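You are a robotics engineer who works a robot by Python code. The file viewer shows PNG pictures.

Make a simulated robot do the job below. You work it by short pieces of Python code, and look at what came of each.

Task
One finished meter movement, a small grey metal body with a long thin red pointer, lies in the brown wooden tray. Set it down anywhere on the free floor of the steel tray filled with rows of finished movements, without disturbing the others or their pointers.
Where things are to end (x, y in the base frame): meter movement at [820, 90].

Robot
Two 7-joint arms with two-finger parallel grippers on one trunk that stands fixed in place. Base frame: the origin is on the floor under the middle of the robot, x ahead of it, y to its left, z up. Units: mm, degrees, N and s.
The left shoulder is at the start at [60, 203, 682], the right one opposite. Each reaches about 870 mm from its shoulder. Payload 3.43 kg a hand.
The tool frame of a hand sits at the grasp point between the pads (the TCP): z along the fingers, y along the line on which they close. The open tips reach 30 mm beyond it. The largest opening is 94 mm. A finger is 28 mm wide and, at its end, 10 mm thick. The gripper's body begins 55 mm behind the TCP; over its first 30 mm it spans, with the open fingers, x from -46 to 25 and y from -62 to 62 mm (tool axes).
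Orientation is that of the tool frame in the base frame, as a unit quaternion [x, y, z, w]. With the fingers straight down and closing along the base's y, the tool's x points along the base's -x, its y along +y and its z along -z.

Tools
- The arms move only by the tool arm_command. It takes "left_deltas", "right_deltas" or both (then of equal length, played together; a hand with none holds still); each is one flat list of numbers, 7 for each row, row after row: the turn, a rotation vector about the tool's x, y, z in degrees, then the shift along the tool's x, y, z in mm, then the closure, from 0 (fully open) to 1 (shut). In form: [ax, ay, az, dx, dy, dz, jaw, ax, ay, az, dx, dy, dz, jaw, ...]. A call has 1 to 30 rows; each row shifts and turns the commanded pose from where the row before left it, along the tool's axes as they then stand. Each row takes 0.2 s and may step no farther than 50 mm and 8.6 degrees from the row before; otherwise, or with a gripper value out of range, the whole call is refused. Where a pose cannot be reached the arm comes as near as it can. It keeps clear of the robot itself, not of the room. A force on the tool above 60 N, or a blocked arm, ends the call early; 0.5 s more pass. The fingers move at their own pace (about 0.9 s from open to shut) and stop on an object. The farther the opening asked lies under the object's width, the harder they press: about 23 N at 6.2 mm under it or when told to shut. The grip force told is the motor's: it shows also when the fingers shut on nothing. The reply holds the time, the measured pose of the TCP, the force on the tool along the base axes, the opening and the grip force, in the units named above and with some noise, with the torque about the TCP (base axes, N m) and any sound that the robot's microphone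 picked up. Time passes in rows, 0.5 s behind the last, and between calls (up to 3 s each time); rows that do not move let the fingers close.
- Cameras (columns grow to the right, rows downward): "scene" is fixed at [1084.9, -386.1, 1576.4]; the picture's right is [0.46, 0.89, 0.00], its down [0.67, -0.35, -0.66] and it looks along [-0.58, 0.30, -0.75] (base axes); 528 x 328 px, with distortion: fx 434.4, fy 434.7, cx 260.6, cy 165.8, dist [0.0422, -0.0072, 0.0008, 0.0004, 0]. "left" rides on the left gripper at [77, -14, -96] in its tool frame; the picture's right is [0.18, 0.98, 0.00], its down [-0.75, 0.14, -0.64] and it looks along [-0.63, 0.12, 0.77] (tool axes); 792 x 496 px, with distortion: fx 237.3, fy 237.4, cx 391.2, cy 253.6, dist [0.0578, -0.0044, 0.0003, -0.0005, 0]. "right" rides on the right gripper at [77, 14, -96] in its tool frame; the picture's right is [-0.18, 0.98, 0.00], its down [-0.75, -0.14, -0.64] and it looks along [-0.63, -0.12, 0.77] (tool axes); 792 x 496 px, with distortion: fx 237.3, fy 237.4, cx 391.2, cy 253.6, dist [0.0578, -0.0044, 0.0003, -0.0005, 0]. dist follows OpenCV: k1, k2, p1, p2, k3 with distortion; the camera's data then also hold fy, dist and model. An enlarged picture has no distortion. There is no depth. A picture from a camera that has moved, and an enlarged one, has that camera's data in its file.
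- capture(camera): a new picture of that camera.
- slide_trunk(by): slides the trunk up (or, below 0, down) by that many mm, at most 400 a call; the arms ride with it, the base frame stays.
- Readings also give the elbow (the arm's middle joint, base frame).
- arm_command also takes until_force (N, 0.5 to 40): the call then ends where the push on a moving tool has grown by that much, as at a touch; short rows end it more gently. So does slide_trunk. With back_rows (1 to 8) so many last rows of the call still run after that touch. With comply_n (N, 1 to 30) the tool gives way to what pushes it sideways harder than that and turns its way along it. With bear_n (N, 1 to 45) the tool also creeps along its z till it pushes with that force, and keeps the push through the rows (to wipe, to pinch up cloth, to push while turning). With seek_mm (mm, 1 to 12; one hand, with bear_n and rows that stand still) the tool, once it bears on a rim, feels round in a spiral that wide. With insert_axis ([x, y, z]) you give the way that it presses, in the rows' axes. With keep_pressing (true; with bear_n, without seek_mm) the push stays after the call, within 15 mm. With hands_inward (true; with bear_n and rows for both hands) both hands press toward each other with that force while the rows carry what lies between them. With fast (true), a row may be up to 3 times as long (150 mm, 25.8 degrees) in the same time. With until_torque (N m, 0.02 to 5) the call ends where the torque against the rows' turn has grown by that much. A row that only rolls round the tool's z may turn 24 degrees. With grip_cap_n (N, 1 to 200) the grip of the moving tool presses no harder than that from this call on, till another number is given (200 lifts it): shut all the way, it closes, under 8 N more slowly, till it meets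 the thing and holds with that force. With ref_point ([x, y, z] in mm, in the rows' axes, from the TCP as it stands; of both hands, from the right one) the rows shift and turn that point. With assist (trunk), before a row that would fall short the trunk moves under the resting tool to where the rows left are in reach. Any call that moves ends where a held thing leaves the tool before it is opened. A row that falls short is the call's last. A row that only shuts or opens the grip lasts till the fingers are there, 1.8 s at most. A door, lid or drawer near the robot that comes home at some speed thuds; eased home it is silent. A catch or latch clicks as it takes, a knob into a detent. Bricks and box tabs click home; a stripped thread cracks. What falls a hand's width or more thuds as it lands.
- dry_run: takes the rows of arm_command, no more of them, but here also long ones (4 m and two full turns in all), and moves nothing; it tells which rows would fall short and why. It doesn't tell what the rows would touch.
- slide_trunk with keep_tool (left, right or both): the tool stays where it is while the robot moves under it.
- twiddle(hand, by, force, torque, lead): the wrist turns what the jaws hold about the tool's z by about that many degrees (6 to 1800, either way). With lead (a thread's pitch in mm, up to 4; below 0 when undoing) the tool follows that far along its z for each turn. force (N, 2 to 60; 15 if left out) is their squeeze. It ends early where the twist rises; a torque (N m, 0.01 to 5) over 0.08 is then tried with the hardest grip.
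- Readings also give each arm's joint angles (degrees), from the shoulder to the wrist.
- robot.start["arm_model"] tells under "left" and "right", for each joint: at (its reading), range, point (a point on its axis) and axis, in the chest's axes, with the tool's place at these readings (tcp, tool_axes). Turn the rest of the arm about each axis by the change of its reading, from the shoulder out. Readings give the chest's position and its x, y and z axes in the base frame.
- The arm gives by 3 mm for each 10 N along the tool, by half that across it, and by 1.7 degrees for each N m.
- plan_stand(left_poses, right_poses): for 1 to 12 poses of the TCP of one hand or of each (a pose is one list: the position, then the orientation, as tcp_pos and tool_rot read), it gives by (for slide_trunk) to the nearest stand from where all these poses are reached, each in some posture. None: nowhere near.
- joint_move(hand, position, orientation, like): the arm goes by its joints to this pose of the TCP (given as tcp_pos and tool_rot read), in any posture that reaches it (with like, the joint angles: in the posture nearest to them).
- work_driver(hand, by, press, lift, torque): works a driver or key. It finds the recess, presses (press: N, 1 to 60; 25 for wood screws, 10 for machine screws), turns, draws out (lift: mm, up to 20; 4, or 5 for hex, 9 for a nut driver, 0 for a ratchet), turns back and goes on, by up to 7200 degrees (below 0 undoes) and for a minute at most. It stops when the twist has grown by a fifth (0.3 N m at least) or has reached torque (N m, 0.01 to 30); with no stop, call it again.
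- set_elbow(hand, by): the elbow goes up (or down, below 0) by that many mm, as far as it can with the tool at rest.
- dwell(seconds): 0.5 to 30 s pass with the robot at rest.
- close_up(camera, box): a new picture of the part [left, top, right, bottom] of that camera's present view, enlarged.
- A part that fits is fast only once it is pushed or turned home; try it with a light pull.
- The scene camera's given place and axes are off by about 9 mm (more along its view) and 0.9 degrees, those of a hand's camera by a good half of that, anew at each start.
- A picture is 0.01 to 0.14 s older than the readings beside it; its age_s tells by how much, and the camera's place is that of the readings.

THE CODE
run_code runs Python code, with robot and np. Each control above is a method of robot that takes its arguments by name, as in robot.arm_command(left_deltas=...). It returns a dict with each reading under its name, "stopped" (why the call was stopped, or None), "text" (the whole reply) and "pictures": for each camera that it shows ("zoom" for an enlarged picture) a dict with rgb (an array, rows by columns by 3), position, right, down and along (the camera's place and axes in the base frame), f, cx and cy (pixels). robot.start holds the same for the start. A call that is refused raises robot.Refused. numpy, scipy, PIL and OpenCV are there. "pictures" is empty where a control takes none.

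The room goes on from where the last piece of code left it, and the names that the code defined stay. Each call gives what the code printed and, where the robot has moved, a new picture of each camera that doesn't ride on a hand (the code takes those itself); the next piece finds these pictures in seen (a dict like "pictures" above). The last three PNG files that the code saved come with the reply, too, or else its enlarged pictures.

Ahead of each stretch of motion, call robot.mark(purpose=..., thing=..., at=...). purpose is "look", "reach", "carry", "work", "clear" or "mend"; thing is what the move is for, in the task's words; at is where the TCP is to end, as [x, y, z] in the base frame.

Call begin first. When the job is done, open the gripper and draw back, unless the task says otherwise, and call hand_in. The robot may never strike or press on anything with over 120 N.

Request:
begin()

```text
The code runs in /workdir/runs/start0.
clock: 0.0
left_tcp_pos: [300.9, 83.9, 978.0]
left_tool_rot: [0.0, 1.0, 0.0, 0.001]
left_ft_force: [0.3, 0.3, -0.5]
left_torque: [-0.02, 0.03, 0.03]
left_opening: 94.0
left_gripper_force: 0.0
left_joint angles: [-45.1, 4.8, 5.2, 74.8, -14.5, 115.2, 45.8]
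left_elbow: [103.5, 272.7, 1016.9]
right_tcp_pos: [250.4, -417.2, 947.1]
right_tool_rot: [-0.001, 1.0, 0.0, 0.0]
right_ft_force: [0.1, 0.3, 0.5]
right_torque: [0.0, 0.02, -0.04]
right_opening: 94.0
right_gripper_force: 0.0
right_joint angles: [54.4, -20.8, 22.5, 80.3, -9.4, 107.8, -36.3]
right_elbow: [19.8, -241.7, 1021.9]
trunk travel left (down, up): [-237.0, 13.0]
chest position: [0.6, -1.4, 680.5]
chest axes: [[1.0, 0.0, -0.0011], [0.0, 1.0, 0.0005], [0.0011, -0.0005, 1.0]]
at 0 s; pictures: scene
```

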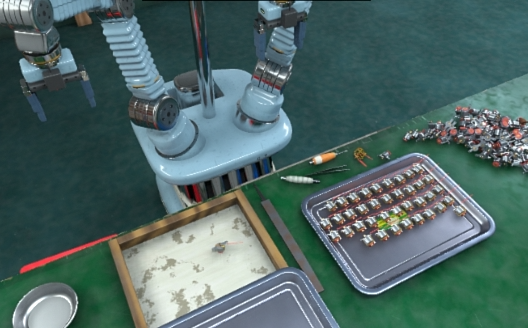

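```python
from PIL import Image
import cv2
print({k:v for k,v in robot.start.items() if k not in('pictures','text')})
p=robot.start['pictures']['scene']; print({k:v for k,v in p.items() if k!='rgb'})
z1=robot.close_up(camera='scene',box=[180,215,268,280])['pictures']['zoom']
z2=robot.close_up(camera='scene',box=[290,140,510,300])['pictures']['zoom']
L0=robot.capture(camera='left')['pictures']['left']
print({k:v for k,v in z1.items() if k!='rgb'},z1['rgb'].shape)
Image.fromarray(z1['rgb']).save('a.png');Image.fromarray(z2['rgb']).save('b.png');Image.fromarray(L0['rgb']).save('c.png')
```

```text
{'stopped': None, 'clock': 0.0, 'left_tcp_pos': [300.9, 83.9, 978.0], 'left_tool_rot': [0.0, 1.0, 0.0, 0.001], 'left_ft_force': [0.3, 0.3, -0.5], 'left_torque': [-0.02, 0.03, 0.03], 'left_opening': 94.0, 'left_gripper_force': 0.0, 'left_joint angles': [-45.1, 4.8, 5.2, 74.8, -14.5, 115.2, 45.8], 'left_elbow': [103.5, 272.7, 1016.9], 'right_tcp_pos': [250.4, -417.2, 947.1], 'right_tool_rot': [-0.001, 1.0, 0.0, 0.0], 'right_ft_force': [0.1, 0.3, 0.5], 'right_torque': [0.0, 0.02, -0.04], 'right_opening': 94.0, 'right_gripper_force': 0.0, 'right_joint angles': [54.4, -20.8, 22.5, 80.3, -9.4, 107.8, -36.3], 'right_elbow': [19.8, -241.7, 1021.9], 'trunk travel left (down, up)': [-237.0, 13.0], 'chest position': [0.6, -1.4, 680.5], 'chest axes': [[1.0, 0.0, -0.0011], [0.0, 1.0, 0.0005], [0.0011, -0.0005, 1.0]], 'arm_model': {'left': {'at': [-45.13, 4.84, 5.18, 74.85, -14.55, 115.16, 45.85], 'range': [[-129.0, 129.0], [-84.0, 118.0], [-147.0, 147.0], [2.0, 147.0], [-164.0, 164.0], [-115.0, 115.0], [-172.0, 172.0]], 'point': [[59.4, 147.6, -151.0], [59.3, 203.2, 1.0], [65.3, 232.6, 99.5], [102.6, 274.0, 336.0], [162.3, 225.5, 411.4], [297.9, 85.8, 503.8], [298.1, 85.7, 433.8]], 'axis': [[-0.001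, 0.3434, 0.9392], [0.7089, 0.6627, -0.2415], [-0.0585, -0.286, -0.9565], [0.7695, 0.5975, -0.2257], [-0.6292, 0.6483, -0.4287], [0.7172, 0.6968, 0.0012], [-0.0036, 0.002, 1.0]], 'slides': [False, False, False, False, False, False, False], 'tcp': [298.6, 85.4, 298.8], 'tool_axes': [[-1.0, -0.0004, -0.0036], [-0.0004, 1.0, -0.002], [0.0036, -0.002, -1.0]]}, 'right': {'at': [54.43, -20.84, 22.46, 80.32, -9.45, 107.84, -36.34], 'range': [[-129.0, 129.0], [-84.0, 118.0], [-147.0, 147.0], [2.0, 147.0], [-164.0, 164.0], [-115.0, 115.0], [-172.0, 172.0]], 'point': [[59.4, -147.0, -150.9], [59.3, -202.5, 1.2], [37.8, -207.4, 101.8], [17.5, -239.5, 341.8], [82.8, -295.0, 407.3], [247.9, -416.5, 473.5], [247.9, -416.5, 403.5]], 'axis': [[0.001, 0.3424, -0.9396], [0.8132, 0.5465, 0.2001], [-0.208, -0.0481, 0.977], [0.5439, 0.8245, 0.1564], [0.7664, -0.5639, 0.3076], [0.5926, 0.8055, 0.0002], [0.0011, -0.0006, -1.0]], 'slides': [False, False, False, False, False, False, False], 'tcp': [248.1, -416.6, 268.5], 'tool_axes': [[-1.0, 0.0, -0.0011], [0.0, 1.0, -0.0006], [0.0011, -0.0006, -1.0]]}}}
{'position': array([1084.9, -386.1, 1576.4]), 'right': array([0.4644, 0.8857, 0.    ]), 'down': array([ 0.6678, -0.3501, -0.6569]), 'along': array([-0.5818,  0.305 , -0.754 ]), 'f': 434.4, 'cx': 260.6, 'cy': 165.8, 'fy': 434.7, 'dist': array([ 0.0422, -0.0072,  0.0008,  0.0004,  0.    ]), 'model': 'radial', 'age_s': 0.101}
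{'position': array([1084.9, -386.1, 1576.4]), 'right': array([0.4644, 0.8857, 0.    ]), 'down': array([ 0.6678, -0.3501, -0.6569]), 'along': array([-0.5818,  0.305 , -0.754 ]), 'f': 2206.7, 'cx': 449.4, 'cy': -249.4, 'age_s': 0.101} (328, 528, 3)
at 0 s; pictures: a.png, b.png, c.png
```

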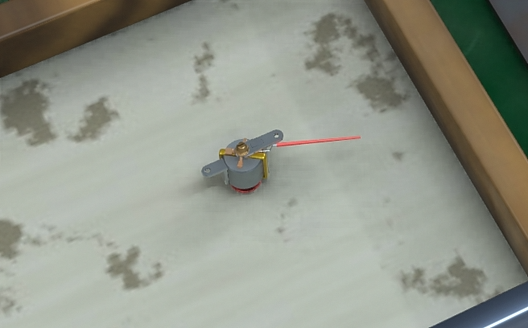

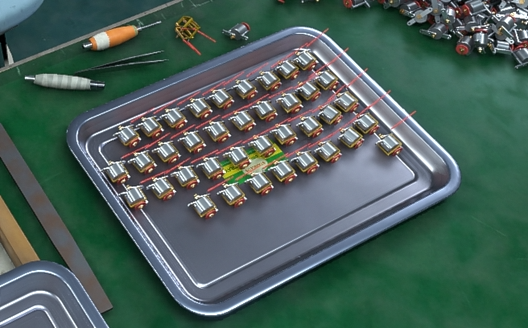

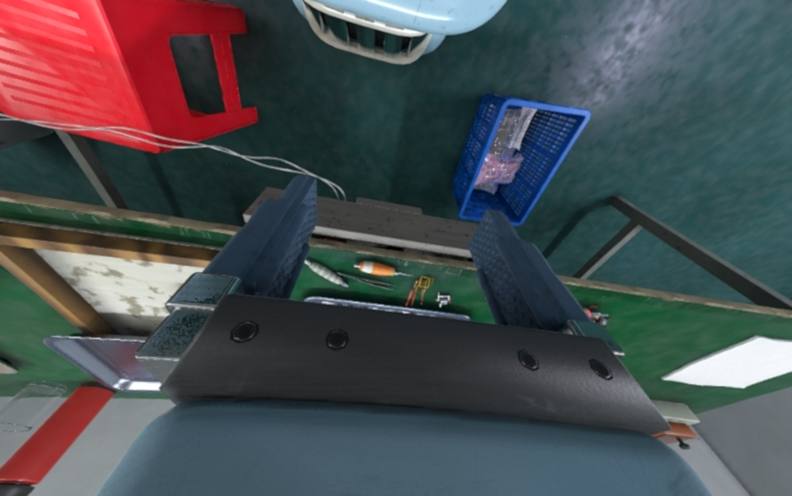

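```python
R0=robot.capture(camera='right')['pictures']['right']
S0=robot.capture(camera='scene')['pictures']['scene']
def info(p): print({k:v for k,v in p.items() if k!='rgb'},p['rgb'].shape)
info(L0);info(R0)
def ray(p,u,v):
    if 'dist' in p and p.get('dist') is not None:
        K=np.array([[p['f'],0,p['cx']],[0,p.get('fy',p['f']),p['cy']],[0,0,1]])
        x,y=cv2.undistortPoints(np.array([[[u,v]]],float),K,np.array(p['dist'],float))[0,0]
    else:
        x=(u-p['cx'])/p['f'];y=(v-p['cy'])/p.get('fy',p['f'])
    d=x*np.array(p['right'])+y*np.array(p['down'])+np.array(p['along'])
    return np.array(p['position'],float),d/np.linalg.norm(d)
def onz(p,u,v,z):
    o,d=ray(p,u,v);return o+d*(z-o[2])/d[2]
def tri(*obs):
    A=np.zeros((3,3));b=np.zeros(3);rs=[]
    for p,u,v in obs:
        o,d=ray(p,u,v);M=np.eye(3)-np.outer(d,d);A+=M;b+=M@o;rs.append((o,M))
    X=np.linalg.solve(A,b)
    return X,[round(float(np.linalg.norm(M@(X-o))),1) for o,M in rs]
def proj(p,X):
    d=np.array(X,float)-p['position'];c=np.array([d@p['right'],d@p['down'],d@p['along']])
    K=np.array([[p['f'],0,p['cx']],[0,p.get('fy',p['f']),p['cy']],[0,0,1]])
    dist=np.array(p['dist'],float) if p.get('dist') is not None else np.zeros(5)
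    return cv2.projectPoints(c[None],np.zeros(3),np.zeros(3),K,dist)[0][0,0]
def save(p,n,s=1):
    im=Image.fromarray(p['rgb'])
    if s!=1: im=im.resize((int(im.width*s),int(im.height*s)),Image.LANCZOS)
    im.save(n)
def zoom(cam,box): return robot.close_up(camera=cam,box=list(box))['pictures']['zoom']
zl=zoom('left',[290,220,470,333])
zs=zoom('scene',[270,125,402,207])
save(R0,'a.png');save(zl,'b.png');save(zs,'c.png',1.5)
```

```text
{'position': array([ 224.6,   70.5, 1074.2]), 'right': array([-1.845e-01,  9.828e-01, -1.000e-04]), 'down': array([0.7523, 0.1412, 0.6435]), 'along': array([ 0.6324,  0.1186, -0.7655]), 'f': 237.3, 'cx': 391.2, 'cy': 253.6, 'fy': 237.4, 'dist': array([ 0.0578, -0.0044,  0.0003, -0.0005,  0.    ]), 'model': 'radial', 'age_s': 0.098} (496, 792, 3)
{'position': array([ 175.4, -405.3, 1043.3]), 'right': array([ 1.844e-01,  9.828e-01, -2.000e-04]), 'down': array([ 0.7541, -0.1413,  0.6415]), 'along': array([ 0.6304, -0.1185, -0.7672]), 'f': 237.3, 'cx': 391.2, 'cy': 253.6, 'fy': 237.4, 'dist': array([ 0.0578, -0.0044,  0.0003, -0.0005,  0.    ]), 'model': 'radial', 'age_s': 0.109} (496, 792, 3)
at 0 s; pictures: a.png, b.png, c.png
```

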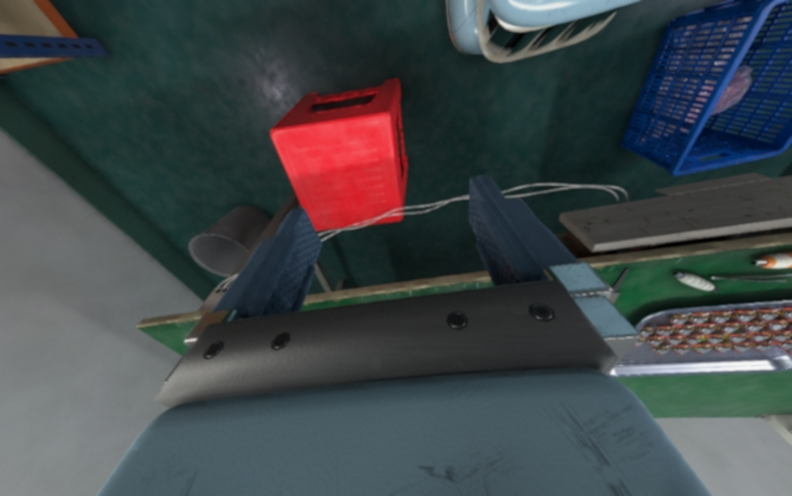

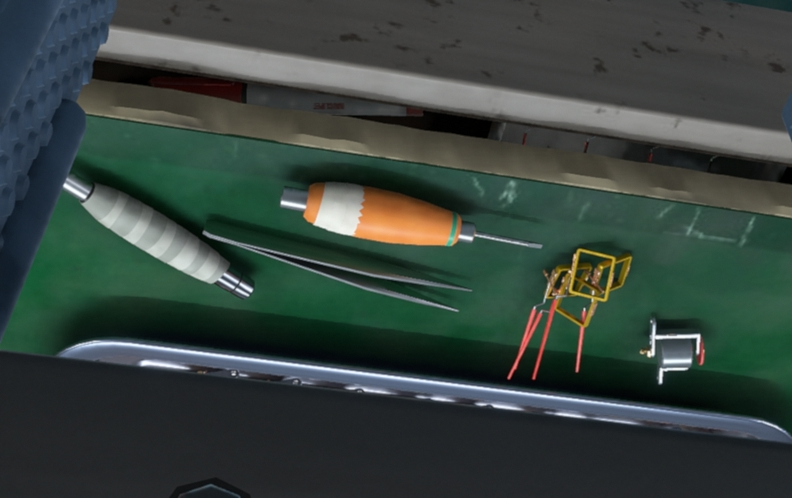

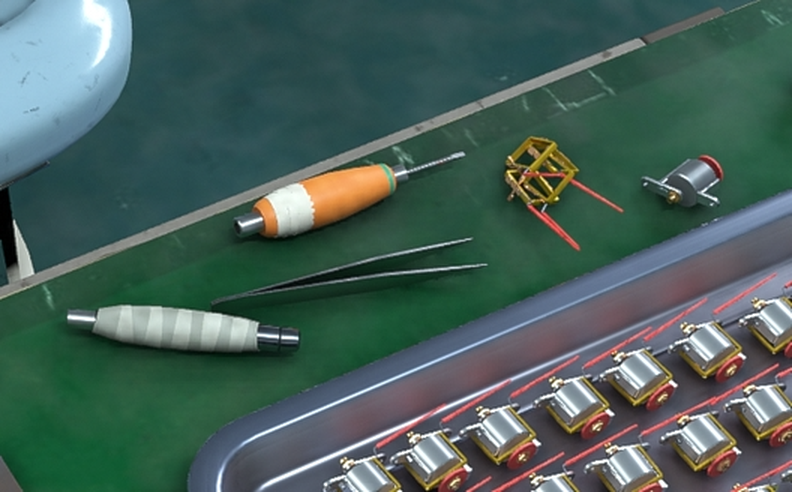

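```python
for a,b in [((204,233),(212,302)),((472,290),(472,239)),((459,310),(487,265)),((542,246),(465,154)),((676,355),(693,180))]:
    print(tri((zl,*a),(zs,b[0]/1.5,b[1]/1.5)))
for z in (720,740,760):
    print(z,onz(z1,243,180,z),onz(z1,243,150,z+20),onz(z1,360,138,z+20))
zm=zoom('scene',[200,232,248,262]);save(zm,'a.png',2)
zt=zoom('scene',[360,190,500,290]);save(zt,'b.png',2)
zw=zoom('scene',[100,180,340,328]);save(zw,'c.png',2)
```

```text
(array([538.29576624,  26.62153182, 767.31374812]), [3.8, 3.8])
(array([555.63539118, 141.86611766, 763.4169647 ]), [3.6, 3.6])
(array([569.960197  , 139.10906974, 763.03142516]), [3.5, 3.5])
(array([518.38798759, 163.37595441, 769.05902177]), [3.6, 3.6])
(array([574.61733199, 239.57605176, 769.18089701]), [3.6, 3.6])
720 [ 603.89047872 -236.50934662  720.        ] [ 601.61838127 -233.94751225  740.        ] [ 619.82867399 -186.30890005  740.        ]
740 [ 615.12376973 -240.00282288  740.        ] [ 613.17461318 -237.58578312  760.        ] [ 630.94946131 -191.0863056   760.        ]
760 [ 626.35706075 -243.49629914  760.        ] [ 624.7308451  -241.22405399  780.        ] [ 642.07024864 -195.86371114  780.        ]
at 0 s; pictures: a.png, b.png, c.png
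```

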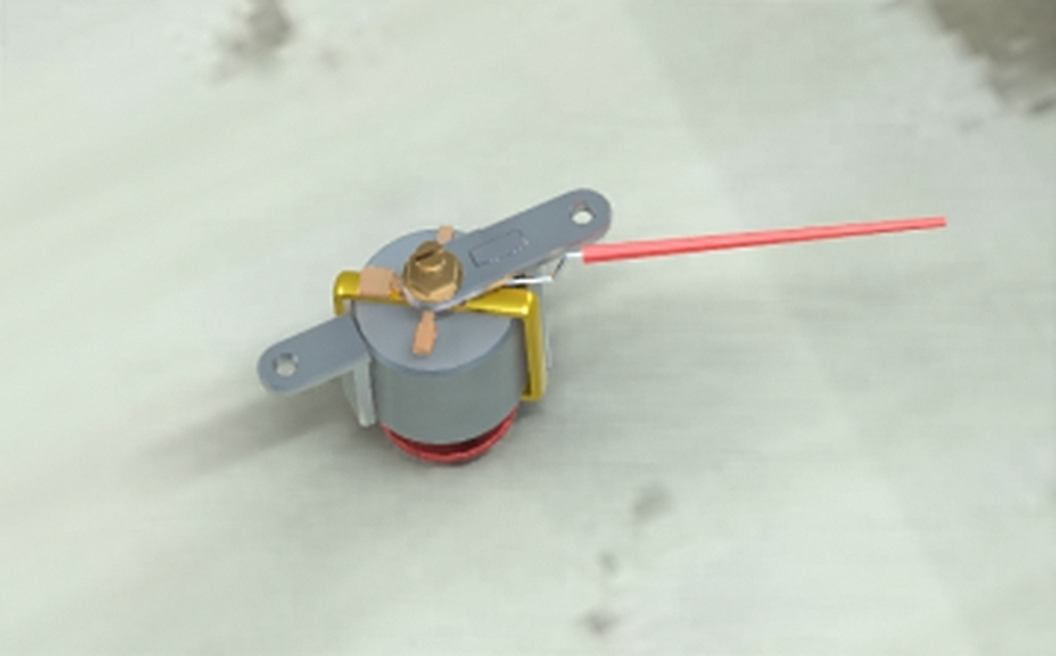

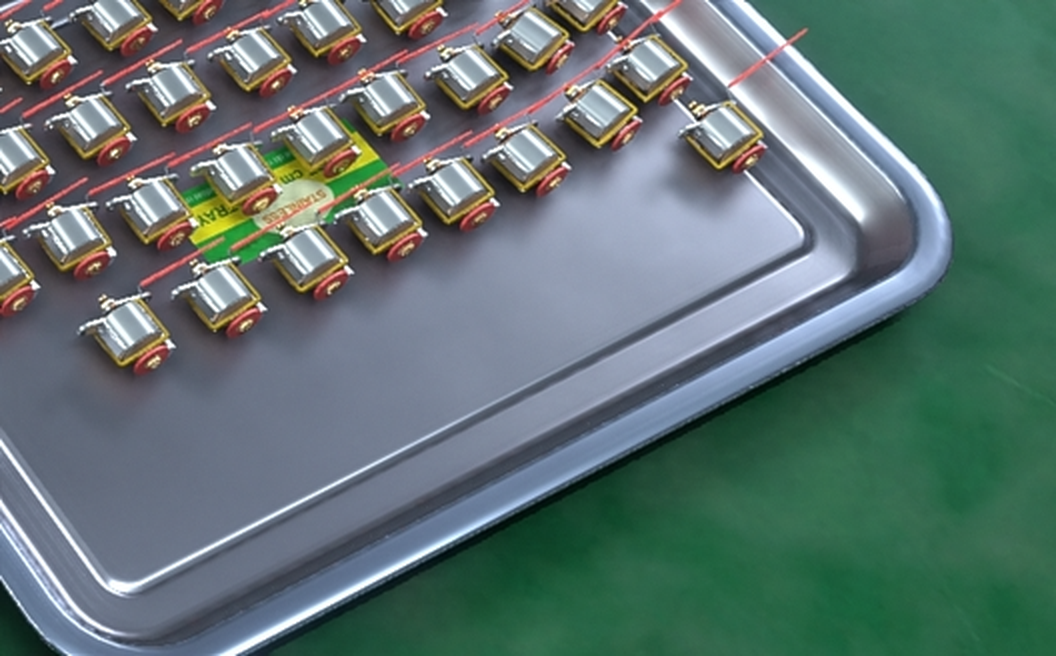

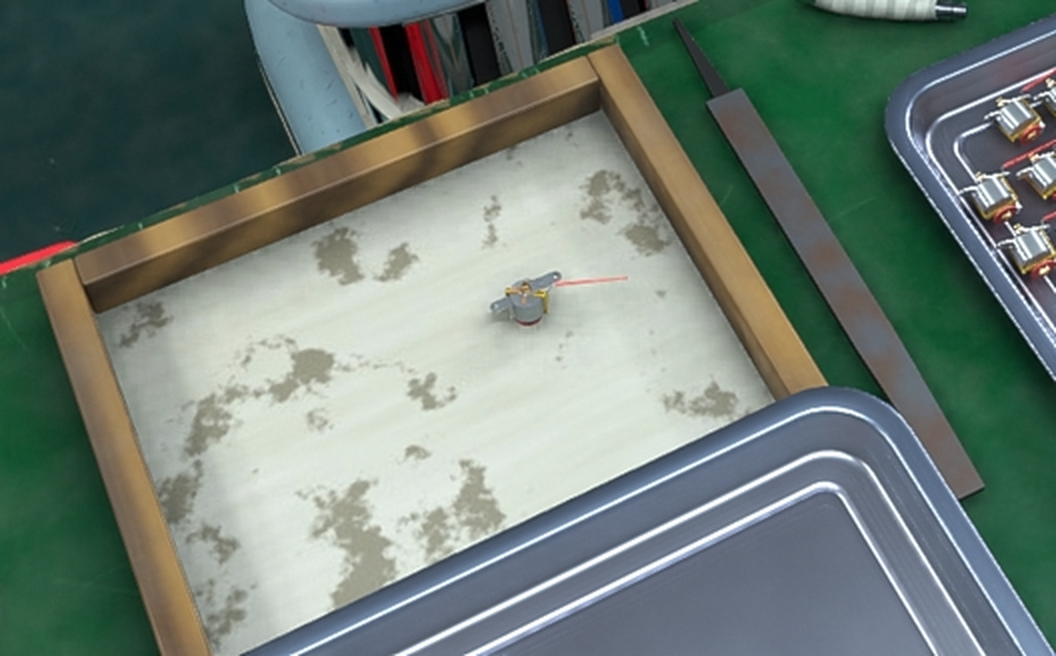

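```python
from scipy.spatial.transform import Rotation as Rot
np.set_printoptions(precision=1,suppress=True)
for n,(u,v) in dict(m1=(128,325),m2=(222,290),m3=(308,255),m4=(384,220),m5=(458,186),m6=(528,153),m9=(725,130)).items(): print(n,onz(zt,u/2,v/2,775))
for n,(u,v) in dict(red1=(152,360),red2=(243,322),red9=(750,157)).items(): print(n,onz(zt,u/2,v/2,773))
for n,(u,v) in dict(c1=(120,590),c2=(808,240)).items(): print(n,onz(zt,u/2,v/2,763))
for n,(u,v) in dict(rim=(600,465),rim2=(950,250),rim3=(260,650)).items(): print(n,onz(zt,u/2,v/2,780))
def onx(p,u,v,x):
    o,d=ray(p,u,v);return o+d*(x-o[0])/d[0]
x0=onz(zt,750/2,157/2,773)[0]-21
print('ptr9',onx(zt,806/2,31/2,x0),onx(zt,730/2,86/2,x0),onx(zt,700/2,105/2,x0))
x0=onz(zt,152/2,360/2,773)[0]-21
print('ptr1',onx(zt,224/2,240/2,x0),onx(zt,140/2,285/2,x0),onx(zt,105/2,303/2,x0))
print('goal px',proj(zt,[820,90,763])*2)
for n,(u,v) in dict(h1=(285,364),h2=(582,213),nut=(432,262),ptr0=(583,255),ptr1=(945,221),y1=(340,280),y2=(535,300)).items(): print(n,onz(zm,u/2,v/2,788))
for n,(u,v,z) in dict(a=(40,272,800),b=(615,45,800),c=(828,385,800),ia=(97,313,768),ib=(603,108,768),ib2=(590,57,800),t1=(790,395,815),t2=(240,655,815)).items(): print(n,onz(zw,u/2,v/2,z))
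def ori(az,tilt,flip=True):
    a=np.radians(az);t=np.radians(tilt)
    h=np.array([np.cos(a),np.sin(a),0]);up=np.array([0,0,1.])
    z=h*np.sin(t)-up*np.cos(t); x=h*np.cos(t)+up*np.sin(t)
    if not flip:x=-x
    return Rot.from_matrix(np.c_[x,np.cross(z,x),z])
for t in (35,40,43,46,50):
    Rr=ori(-8,t);P=np.array([820,90,778])-Rr.apply([0,0,22])
    print(t,P,robot.plan_stand(left_poses=[list(P)+list(Rr.as_quat())])['text'])
```

```text
m1 [755.7  44.2 775. ]
m2 [759.3  79.4 775. ]
m3 [761.7 113.  775. ]
m4 [762.5 144.2 775. ]
m5 [763.4 175.2 775. ]
m6 [764.  205.3 775. ]
m9 [788.  271.3 775. ]
red1 [769.1  44.2 773. ]
red2 [771.3  79.  773. ]
red9 [799.5 272.3 773. ]
c1 [825.9  -8.6 763. ]
c2 [830.1 273.  763. ]
rim [866.4 140.6 780. ]
rim2 [859.9 297.6 780. ]
rim3 [866.1   8.5 780. ]
ptr9 [778.5 307.  797.9] [778.5 278.6 784.3] [778.5 266.3 781.1]
ptr1 [748.1  86.6 784.2] [748.1  53.3 781.5] [748.1  39.5 780.9]
goal px [360.1 441.8]
h1 [ 631.3 -259.2  788. ]
h2 [ 629.4 -227.7  788. ]
nut [ 627.7 -242.5  788. ]
ptr0 [ 633.6 -229.5  788. ]
ptr1 [ 646.2 -197.4  788. ]
y1 [ 625.4 -251.   788. ]
y2 [ 635.9 -235.5  788. ]
a [ 522.8 -442.   800. ]
b [ 526.6 -145.8  800. ]
c [ 743.9 -145.6  800. ]
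ia [ 534.7 -426.1  768. ]
ib [ 538.  -159.6  768. ]
ib2 [ 527.7 -160.5  800. ]
t1 [ 747.  -167.4  815. ]
t2 [ 744.6 -416.6  815. ]
35 [807.5  91.8 796. ] by: None
40 [806.   92.  794.9] by: None
43 [805.1  92.1 794.1] by: None
46 [804.3  92.2 793.3] by: None
50 [803.3  92.3 792.1] by: None
at 0 s; pictures: scene
```

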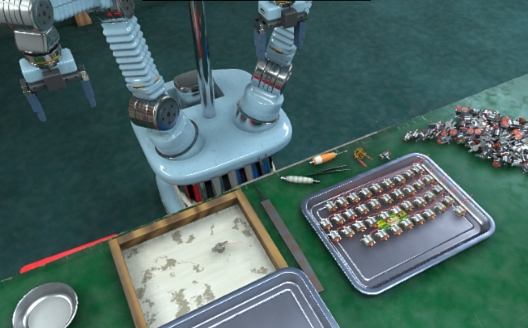

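```python
from scipy.optimize import least_squares
AM=robot.start['arm_model']
CH=np.array(robot.start['chest position']);CA=np.array(robot.start['chest axes']).T
def fk(hand,q,dz=0,allp=False):
    m=AM[hand];R=np.eye(3);t=np.zeros(3);pts=[]
    for i in range(7):
        a=np.array(m['axis'][i]);a=a/np.linalg.norm(a);p=np.array(m['point'][i])
        pts.append(CA@(R@p+t)+CH+[0,0,dz])
        Ri=Rot.from_rotvec(a*np.radians(q[i]-m['at'][i])).as_matrix()
        t=R@(p-Ri@p)+t;R=R@Ri
    P=CA@(R@np.array(m['tcp'])+t)+CH+[0,0,dz];Rt=CA@R@np.array(m['tool_axes']).T
    return (P,Rt,pts) if allp else (P,Rt)
def ik(hand,P,Rr,q0,dz=0,w=0.003):
    rg=np.array(AM[hand]['range']);q0=np.clip(q0,rg[:,0]+.01,rg[:,1]-.01)
    def f(q):
        p,R=fk(hand,q,dz);return np.r_[p-P,200*Rot.from_matrix(R@Rr.as_matrix().T).as_rotvec(),w*(q-q0)]
    s=least_squares(f,q0,bounds=(rg[:,0],rg[:,1]));return s.x,np.linalg.norm(s.fun[:6])
for e in (2,10,15,20,30,40):
    q=np.array(AM['left']['at']);q[3]=e;_,_,pts=fk('left',q,allp=True);print(e,np.linalg.norm(pts[5]-pts[1]))
for flip in (True,False):
  for t in (45,50,55,60,65,70,80):
    Rr=ori(-8,t,flip);P=np.array([820,90,778])-Rr.apply([0,0,22])
    q0=np.array(AM['left']['at']); 
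    if flip:q0[6]=-130
    print(flip,t,P,robot.plan_stand(left_poses=[list(P)+list(Rr.as_quat())])['text'],ik('left',P,Rr,q0,dz=13))
```

```text
2 661.195976833761
10 663.8821777810775
15 663.9213387491023
20 662.6986564303892
30 656.4795243277059
40 645.2723411775655
True 45 [804.6  92.2 793.6] by: None (array([ -15. ,   57.2,    2.2,   31.6,  -27.4,   52. , -171.4]), np.float64(0.0005526863336773713))
True 50 [803.3  92.3 792.1] by: None (array([ -14.5,   51.3,    2.2,   45.4,  -32.1,   40. , -165.4]), np.float64(0.0002670711279488366))
True 55 [802.2  92.5 790.6] by: 0.0 (array([ -14.8,   47.8,    0.4,   54.5,  -36.9,   30.1, -159.1]), np.float64(0.00030290980703452257))
True 60 [801.1  92.7 789. ] by: 0.0 (array([ -16.7,   45.6,   -4.1,   61.5,  -41.9,   20.5, -151.4]), np.float64(0.0003870685941537005))
True 65 [800.3  92.8 787.3] by: 0.0 (array([ -22.4,   44.9,  -15.3,   67.1,  -43.2,    9.9, -143.9]), np.float64(0.0006091356235370564))
True 70 [799.5  92.9 785.5] by: 0.0 (array([  -5.9,   44. ,   13.4,   71.7, -106. ,   18.2,  -97.9]), np.float64(0.0018077241501025488))
True 80 [798.5  93.  781.8] by: 0.0 (array([ -34.8,   49.3,  -38.5,   78.2,   -8.7,  -18.4, -163.9]), np.float64(0.0007668121465394034))
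False 45 [804.6  92.2 793.6] by: None (array([-15.1,  57.2,   1.7,  31.6, -26.8,  51.9,   8.5]), np.float64(0.0005314960275946926))
False 50 [803.3  92.3 792.1] by: None (array([-14.8,  51.3,   1.5,  45.4, -31.3,  39.9,  14.2]), np.float64(0.00025553167314949695))
False 55 [802.2  92.5 790.6] by: 0.0 (array([-15.2,  47.8,  -0.4,  54.5, -35.8,  29.9,  20.4]), np.float64(0.00030168028999982095))
False 60 [801.1  92.7 789. ] by: 0.0 (array([-17.2,  45.7,  -5.2,  61.5, -40.5,  20.2,  27.7]), np.float64(0.00039657610210676146))
False 65 [800.3  92.8 787.3] by: 0.0 (array([-22.9,  45. , -16.3,  67.1, -40.8,   9.6,  34.3]), np.float64(0.0006157155303150233))
False 70 [799.5  92.9 785.5] by: 0.0 (array([  -5.5,   44.1,   14.1,   71.7, -106.2,   18.5,   81.9]), np.float64(0.0018368945868658183))
False 80 [798.5  93.  781.8] by: 0.0 (array([-34.3,  49. , -37.4,  78.2,  -7.7, -18.4,  14.4]), np.float64(0.0007549902828667017))
at 0 s; pictures: scene
```

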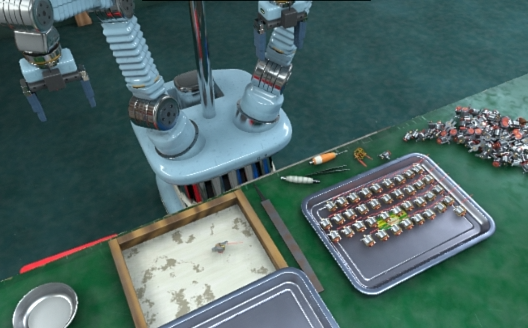

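```python
g1=zoom('scene',[0,30,150,124]);save(g1,'a.png',2)
g2=zoom('scene',[230,0,335,65]);save(g2,'b.png',2)
zr=zoom('right',[630,285,792,386]);save(zr,'c.png',1.5)
```

```text
at 0 s; pictures: a.png, b.png, c.png
```

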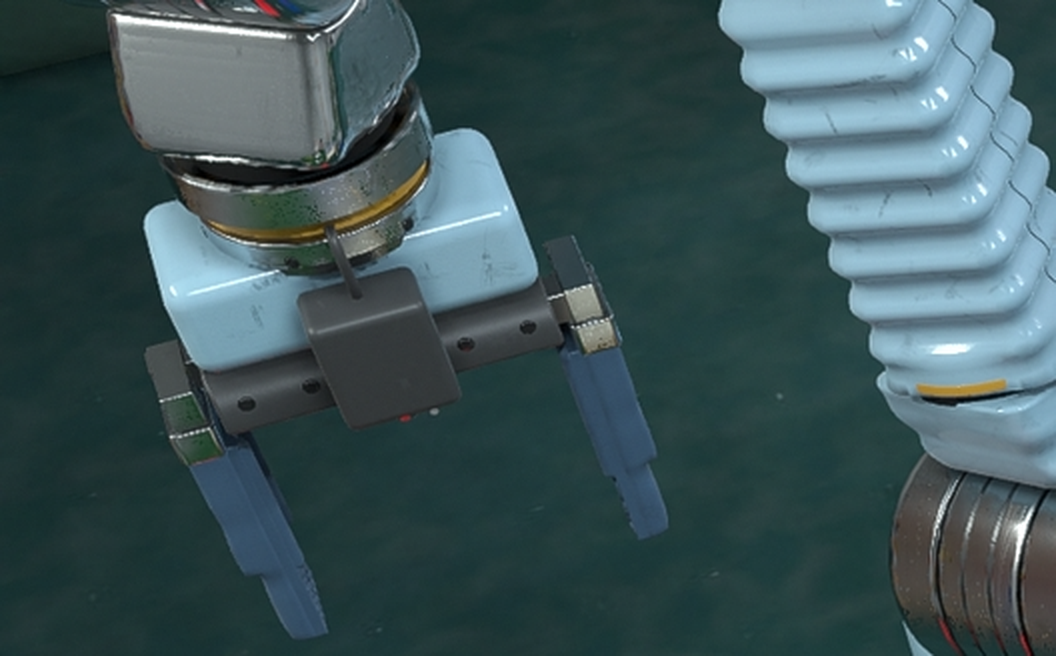

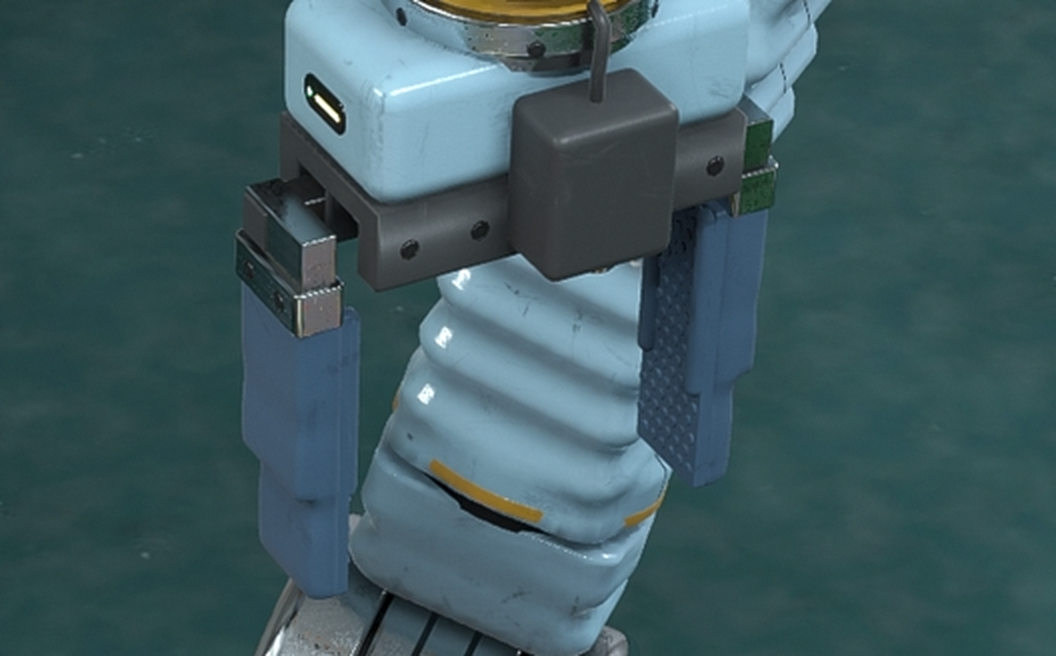

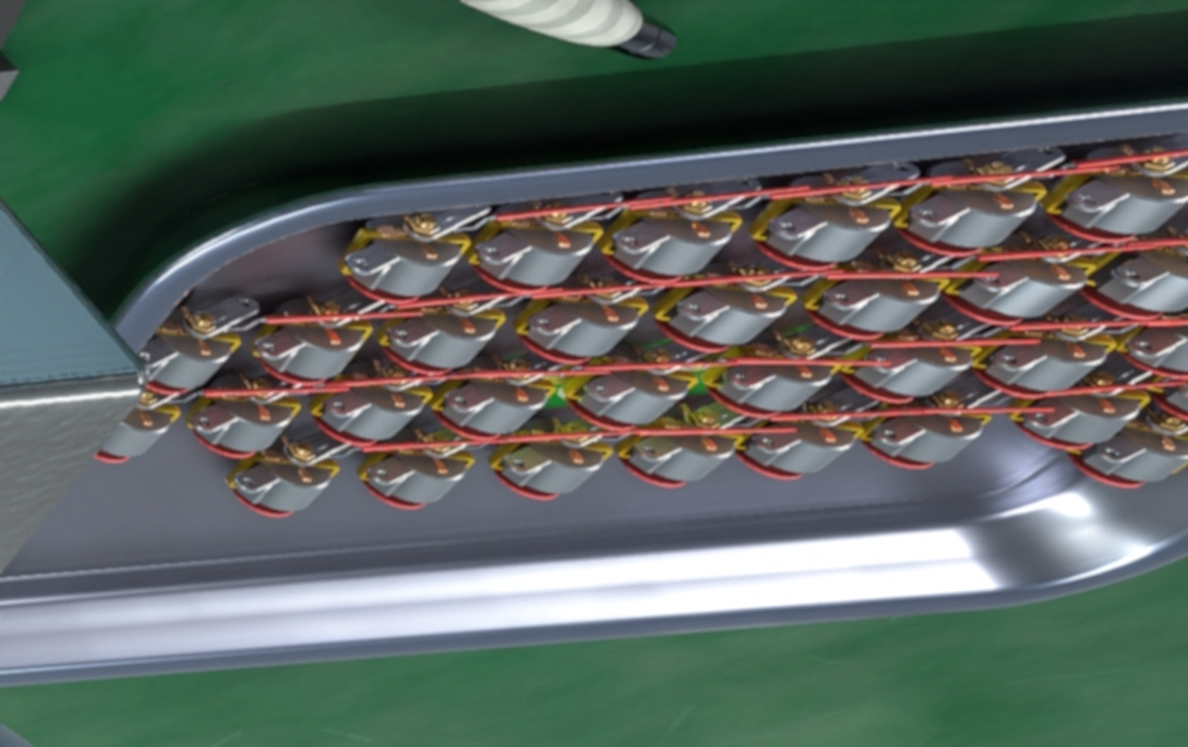

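```python
def overlay(p,pts,n,s=2,lines=()):
    im=np.array(Image.fromarray(p['rgb']).resize((int(p['rgb'].shape[1]*s),int(p['rgb'].shape[0]*s)),Image.LANCZOS))
    for X in pts:
        u,v=(proj(p,X)+.5)*s-.5;cv2.circle(im,(int(round(u)),int(round(v))),3,(255,0,255),-1)
    for A,B in lines:
        a=(proj(p,A)+.5)*s-.5;b=(proj(p,B)+.5)*s-.5
        cv2.line(im,tuple(int(round(k)) for k in a),tuple(int(round(k)) for k in b),(255,255,0),1)
    Image.fromarray(im).save(n)
def handpts(P,q,op=94):
    Rr=Rot.from_quat(q);T=lambda x:np.array(P)+Rr.apply(x)
    ls=[]
    for s in(1,-1):
        c=[T([14,s*op/2,30]),T([-14,s*op/2,30]),T([-14,s*(op/2+10),30]),T([14,s*(op/2+10),30])]
        ls+=[(c[i],c[(i+1)%4]) for i in range(4)]
    c=[T([25,62,-55]),T([-46,62,-55]),T([-46,-62,-55]),T([25,-62,-55])];ls+=[(c[i],c[(i+1)%4]) for i in range(4)]
    return ls
st=robot.start
overlay(g1,[R0['position']],'a.png',lines=handpts(st['right_tcp_pos'],st['right_tool_rot']))
overlay(g2,[L0['position']],'b.png',lines=handpts(st['left_tcp_pos'],st['left_tool_rot']))
zq=zoom('scene',[315,190,425,258]);save(zq,'c.png',2)
```

```text
at 0 s; pictures: a.png, b.png, c.png
```

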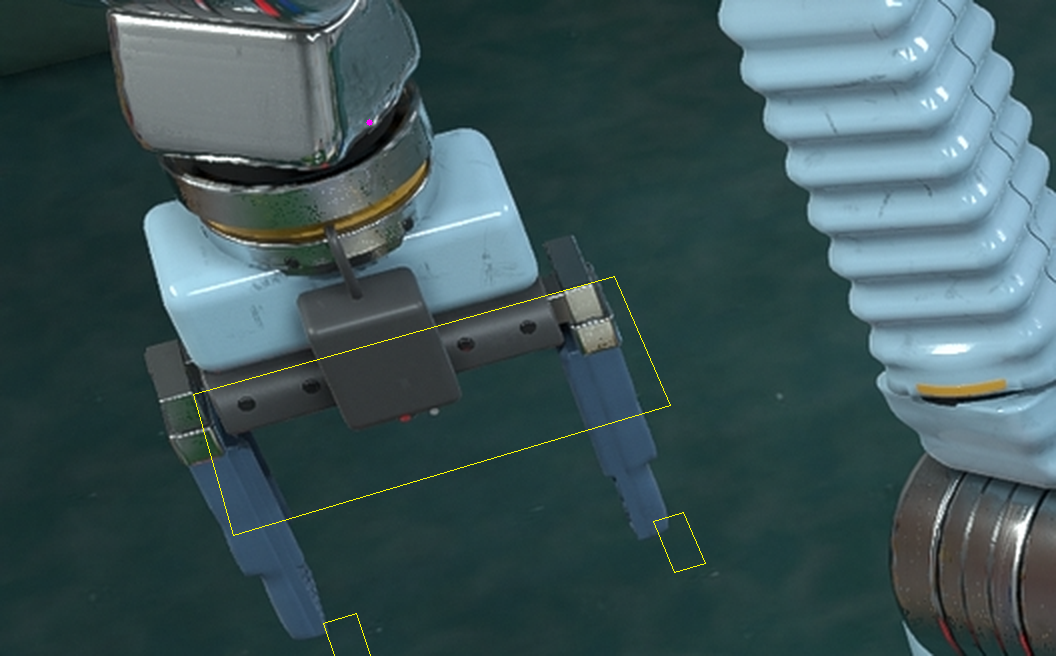

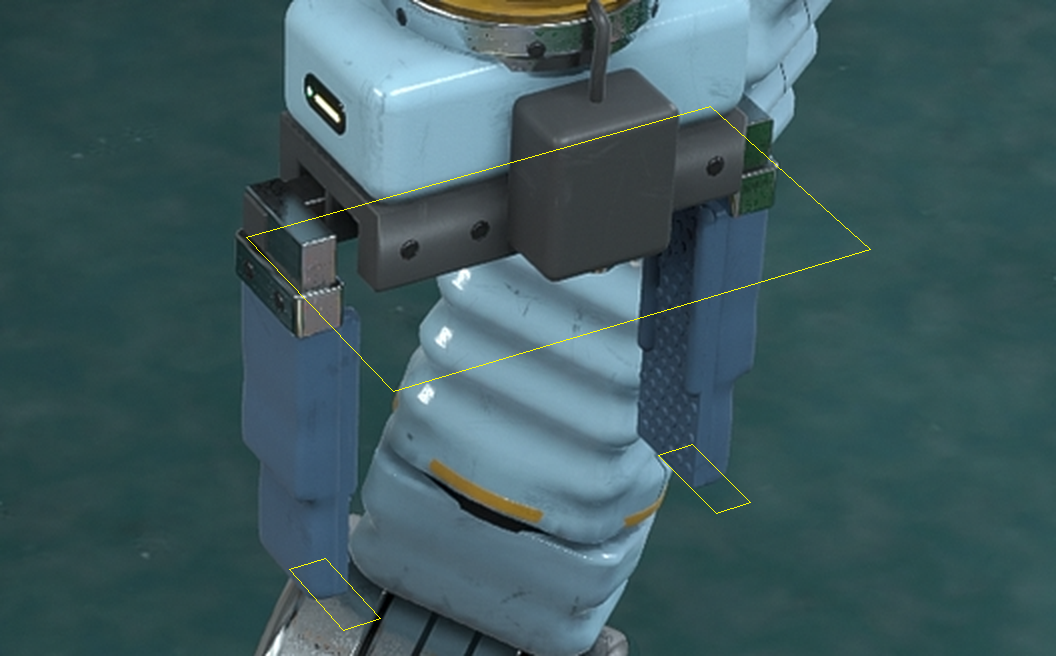

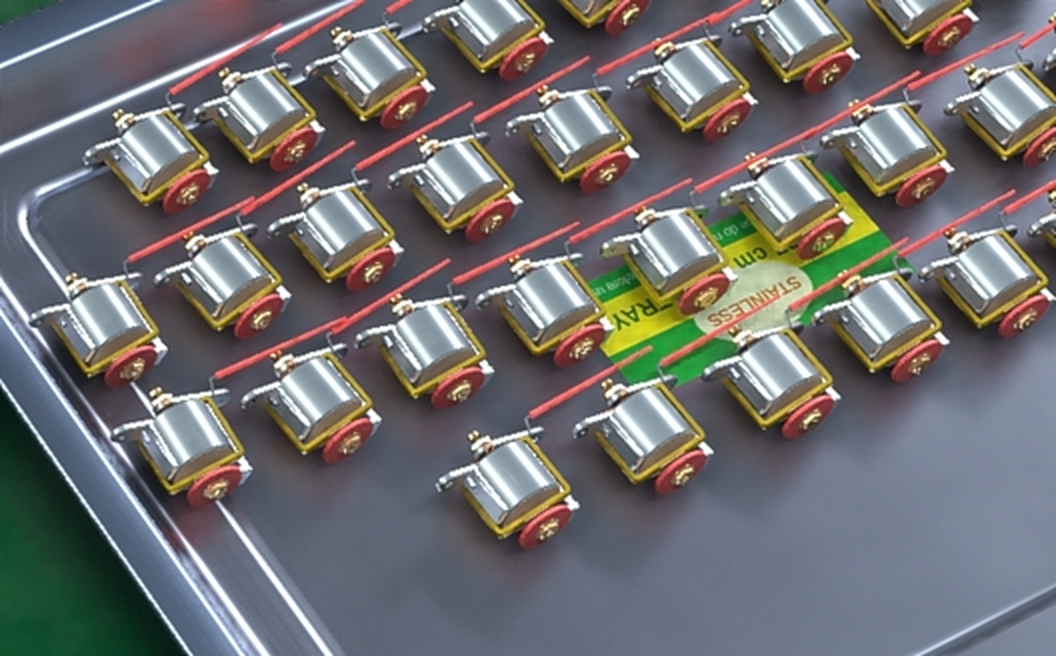

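```python
def rows_from(P0,R0_,poses,jaws):
    out=[];P=np.array(P0,float);R=R0_
    if np.isscalar(jaws): jaws=[jaws]*len(poses)
    for (Pn,Rn),j in zip(poses,jaws):
        out+=list(np.degrees((R.inv()*Rn).as_rotvec()))+list(R.inv().apply(np.array(Pn)-P))+[j]
        P=np.array(Pn,float);R=Rn
    return [float(x) for x in out]
def tcp_for(c,Rr):   # c: where the lower tip corner (mid between fingers) is to be
    return np.array(c,float)-Rr.apply([-14,0,30])
PL=np.array(st['left_tcp_pos']);RL=Rot.from_quat(st['left_tool_rot'])
PR=np.array(st['right_tcp_pos']);RR=Rot.from_quat(st['right_tool_rot'])
for t in (55,60,65):
    Rg=ori(21,t)
    poses=[(np.array([450,-350,930]),ori(130,20)),(tcp_for([641,-241,830],ori(80,t)),ori(80,t)),(tcp_for([641,-241,776],ori(80,t)),ori(80,t)),(tcp_for([641,-241,850],ori(80,t)),ori(80,t)),(tcp_for([780,75,820],Rg),Rg),(tcp_for([820,90,768],Rg),Rg)]
    r=robot.dry_run(right_deltas=rows_from(PR,RR,poses,0.5));print('R',t,r['text'])
for t in (44,48,52):
  for via in (90,-90):
    Rg=ori(-8,t)
    poses=[(np.array([450,80,950]),ori(via,10)),(np.array([600,80,900]),Rg),(tcp_for([780,95,820],Rg),Rg),(tcp_for([820,90,768],Rg),Rg)]
    r=robot.dry_run(left_deltas=rows_from(PL,RL,poses,0.5));print('L',t,via,r['text'])
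```

```text
R 55 right hand would fall short: row 1, 2, 3, 4, 5, 6 (row 1: joint 6 at its end (1 is at the shoulder); short by 117.0 mm and 30.0 degrees; no clear posture reaches the last pose from here; it does with the tool turned by [11.0, -28.0, 0.0] degrees about the base axes; with assist the robot looks for a place from which the rows are in reach)
R 60 right hand would fall short: row 1, 2, 3, 4, 5, 6 (row 1: joint 6 at its end (1 is at the shoulder); short by 117.0 mm and 30.0 degrees; another posture of the arm reaches the last pose; with assist the robot looks for a place from which the rows are in reach)
R 65 right hand would fall short: row 1, 2, 3, 4, 5, 6 (row 1: joint 6 at its end (1 is at the shoulder); short by 117.0 mm and 30.0 degrees; another posture of the arm reaches the last pose; with assist the robot looks for a place from which the rows are in reach)
L 44 90 left hand would fall short: row 4 (row 4: joint 7 at its end (1 is at the shoulder); short by 18.0 mm and 0.0 degrees; no clear posture reaches the last pose from here; it does with the tool turned by [-4.0, -30.0, 0.0] degrees about the base axes; with assist the robot looks for a place from which the rows are in reach)
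L 44 -90 left hand would fall short: row 4 (row 4: joint 7 at its end (1 is at the shoulder); short by 23.0 mm and 0.0 degrees; no clear posture reaches the last pose from here; it does with the tool turned by [-4.0, -30.0, 0.0] degrees about the base axes; with assist the robot looks for a place from which the rows are in reach)
L 48 90 every row is in reach
L 48 -90 every row is in reach
L 52 90 every row is in reach
L 52 -90 every row is in reach
at 0 s; pictures: scene
```

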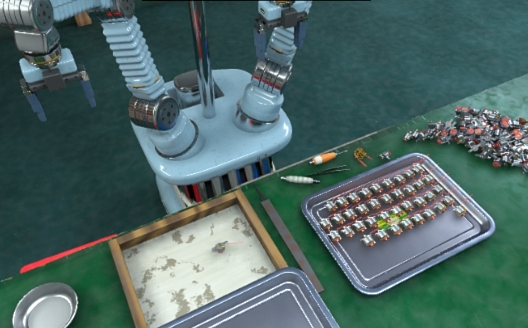

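```python
from scipy.spatial.transform import Slerp
def seg(P0,R0_,P1,R1,n):
    sl=Slerp([0,1],Rot.concatenate([R0_,R1]))
    return [(np.array(P0)+(np.array(P1)-P0)*s,sl(s)) for s in np.arange(1,n+1)/n]
for t in (52,54,56,58):
    Rp=ori(82,t);Rg=ori(20,t)
    G=tcp_for([641,-238,776],Rp);pre=G-Rp.apply([0,0,70])
    poses=[(np.array([400,-380,930]),ori(140,5))]
    poses+=seg(*poses[-1],pre,Rp,4)+[(G,Rp),(G+[0,0,70],Rp)]
    poses+=seg(*poses[-1],tcp_for([770,65,820],Rg),Rg,5)
    for x in (800,804,808,812,816,820,824):
        poses.append((tcp_for([x,80+(x-812)*.37,770],Rg),Rg))
    r=robot.dry_run(right_deltas=rows_from(PR,RR,poses,0.5));print('R',t,len(poses),r['text'])
q=np.array(st['right_joint angles'])
for P,Rr in poses:
    q,e=ik('right',P,Rr,q);print(q,round(e,1),fk('right',q,allp=True)[2][3])
```

```text
R 52 19 right hand would fall short: row 2, 3, 4, 5, 7, 15, 16, 17, 18, 19 (row 2: joint 6 at its end (1 is at the shoulder); short by 27.0 mm and 8.0 degrees; no clear posture reaches the last pose from here; it does with the tool turned by [10.0, -28.0, 0.0] degrees about the base axes; with assist the robot looks for a place from which the rows are in reach)
R 54 19 right hand would fall short: row 2, 3, 4, 5, 7, 17, 18, 19 (row 2: joint 6 at its end (1 is at the shoulder); short by 38.0 mm and 11.0 degrees; no clear posture reaches the last pose from here; it does with the tool turned by [10.0, -28.0, 0.0] degrees about the base axes; with assist the robot looks for a place from which the rows are in reach)
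R 56 19 right hand would fall short: row 2, 3, 4, 5, 7, 19 (row 2: joint 6 at its end (1 is at the shoulder); short by 38.0 mm and 11.0 degrees; no clear posture reaches the last pose from here; it does with the tool turned by [10.0, -28.0, 0.0] degrees about the base axes; with assist the robot looks for a place from which the rows are in reach)
R 58 19 right hand would fall short: row 2, 3, 4, 5, 7 (row 2: joint 6 at its end (1 is at the shoulder); short by 39.0 mm and 11.0 degrees; another posture of the arm reaches the last pose; with assist the robot looks for a place from which the rows are in reach)
[ 28.6   7.2  30.4  61.6 -22.5 115.   33.4] 0.0 [ 133.8 -337.3  991.1]
[ -0.1  17.1 -13.7  52.   -0.  115.   41.2] 8.3 [ 194.6 -320.6  977.1]
[ 24.2  28.5  24.9  41.8  -0.  115.   66.6] 11.4 [ 241.9 -362.8  928.1]
[ 25.9  42.7  39.2  26.5  -0.  115.   86.6] 6.8 [ 298.2 -368.3  869.5]
[ 22.8  54.2  44.8  12.6   2.  110.6 101.3] 5.1 [ 340.4 -350.   819.8]
[30.  47.2 46.5 42.9  4.8 90.2 99.6] 0.0 [ 306.  -382.3  845.1]
[ 17.3  54.3  61.   12.6 -13.8 107.9 108.8] 3.9 [ 345.4 -319.8  837. ]
[ 27.5  45.5  61.7  46.7 -10.8  76.8 120.7] 0.0 [ 302.4 -366.9  865.2]
[ 23.8  41.1  56.6  59.7 -13.9  56.  134.2] 0.0 [ 292.2 -353.3  888.6]
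[ 11.9  38.7  45.   64.7 -21.6  41.  153.4] 0.0 [ 295. -312.  910.]
[-11.7  39.   16.6  62.1 -21.6  31.8 172. ] 0.0 [ 295.7 -231.8  932.1]
[-43.7  53.3 -39.1  49.2  17.9  33.  172. ] 0.0 [287.  -92.8 916.6]
[-39.1  60.3 -37.1  43.6  19.4  30.7 171.8] 0.0 [316.2 -84.2 879.4]
[-38.5  61.6 -37.7  40.9  20.1  32.  172. ] 0.0 [321.  -82.8 872.2]
[-37.9  63.2 -38.9  37.9  21.7  33.6 172. ] 0.0 [325.9 -81.  864.1]
[-37.2  65.  -40.8  34.5  23.8  35.3 172. ] 0.0 [331.3 -79.3 854.8]
[-36.5  67.1 -43.7  30.5  27.   37.5 172. ] 0.0 [337.4 -77.8 843.6]
[-35.5  70.  -49.3  25.3  33.   40.5 172. ] 0.0 [345.1 -76.9 829. ]
[-33.3  77.3 -82.7  14.8  66.9  48.4 172. ] 0.1 [360.4 -83.2 801.3]
at 0 s; pictures: scene
```

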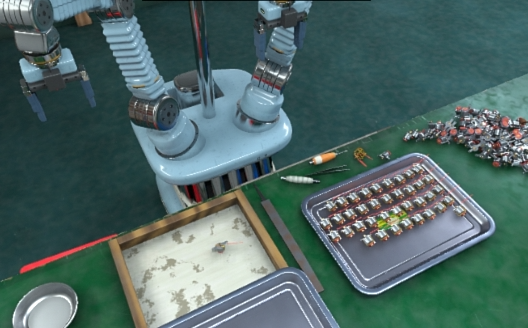

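```python
fz=zoom('right',[250,150,540,331]);save(fz,'a.png',1.5)
zr2=zoom('right',[650,225,792,314]);save(zr2,'b.png',1.5)
def T(P,q,x): return np.array(P)+Rot.from_quat(q).apply(x)
overlay(fz,[],'a.png',1.5,lines=handpts(st['right_tcp_pos'],st['right_tool_rot'])[:8])
info(fz)
```

```text
{'position': array([ 175.4, -405.3, 1043.3]), 'right': array([ 0.2,  1. , -0. ]), 'down': array([ 0.8, -0.1,  0.6]), 'along': array([ 0.6, -0.1, -0.8]), 'f': 659.0, 'cx': 385.7, 'cy': 284.5, 'age_s': 0.109} (498, 792, 3)
at 0 s; pictures: b.png, a.png
```

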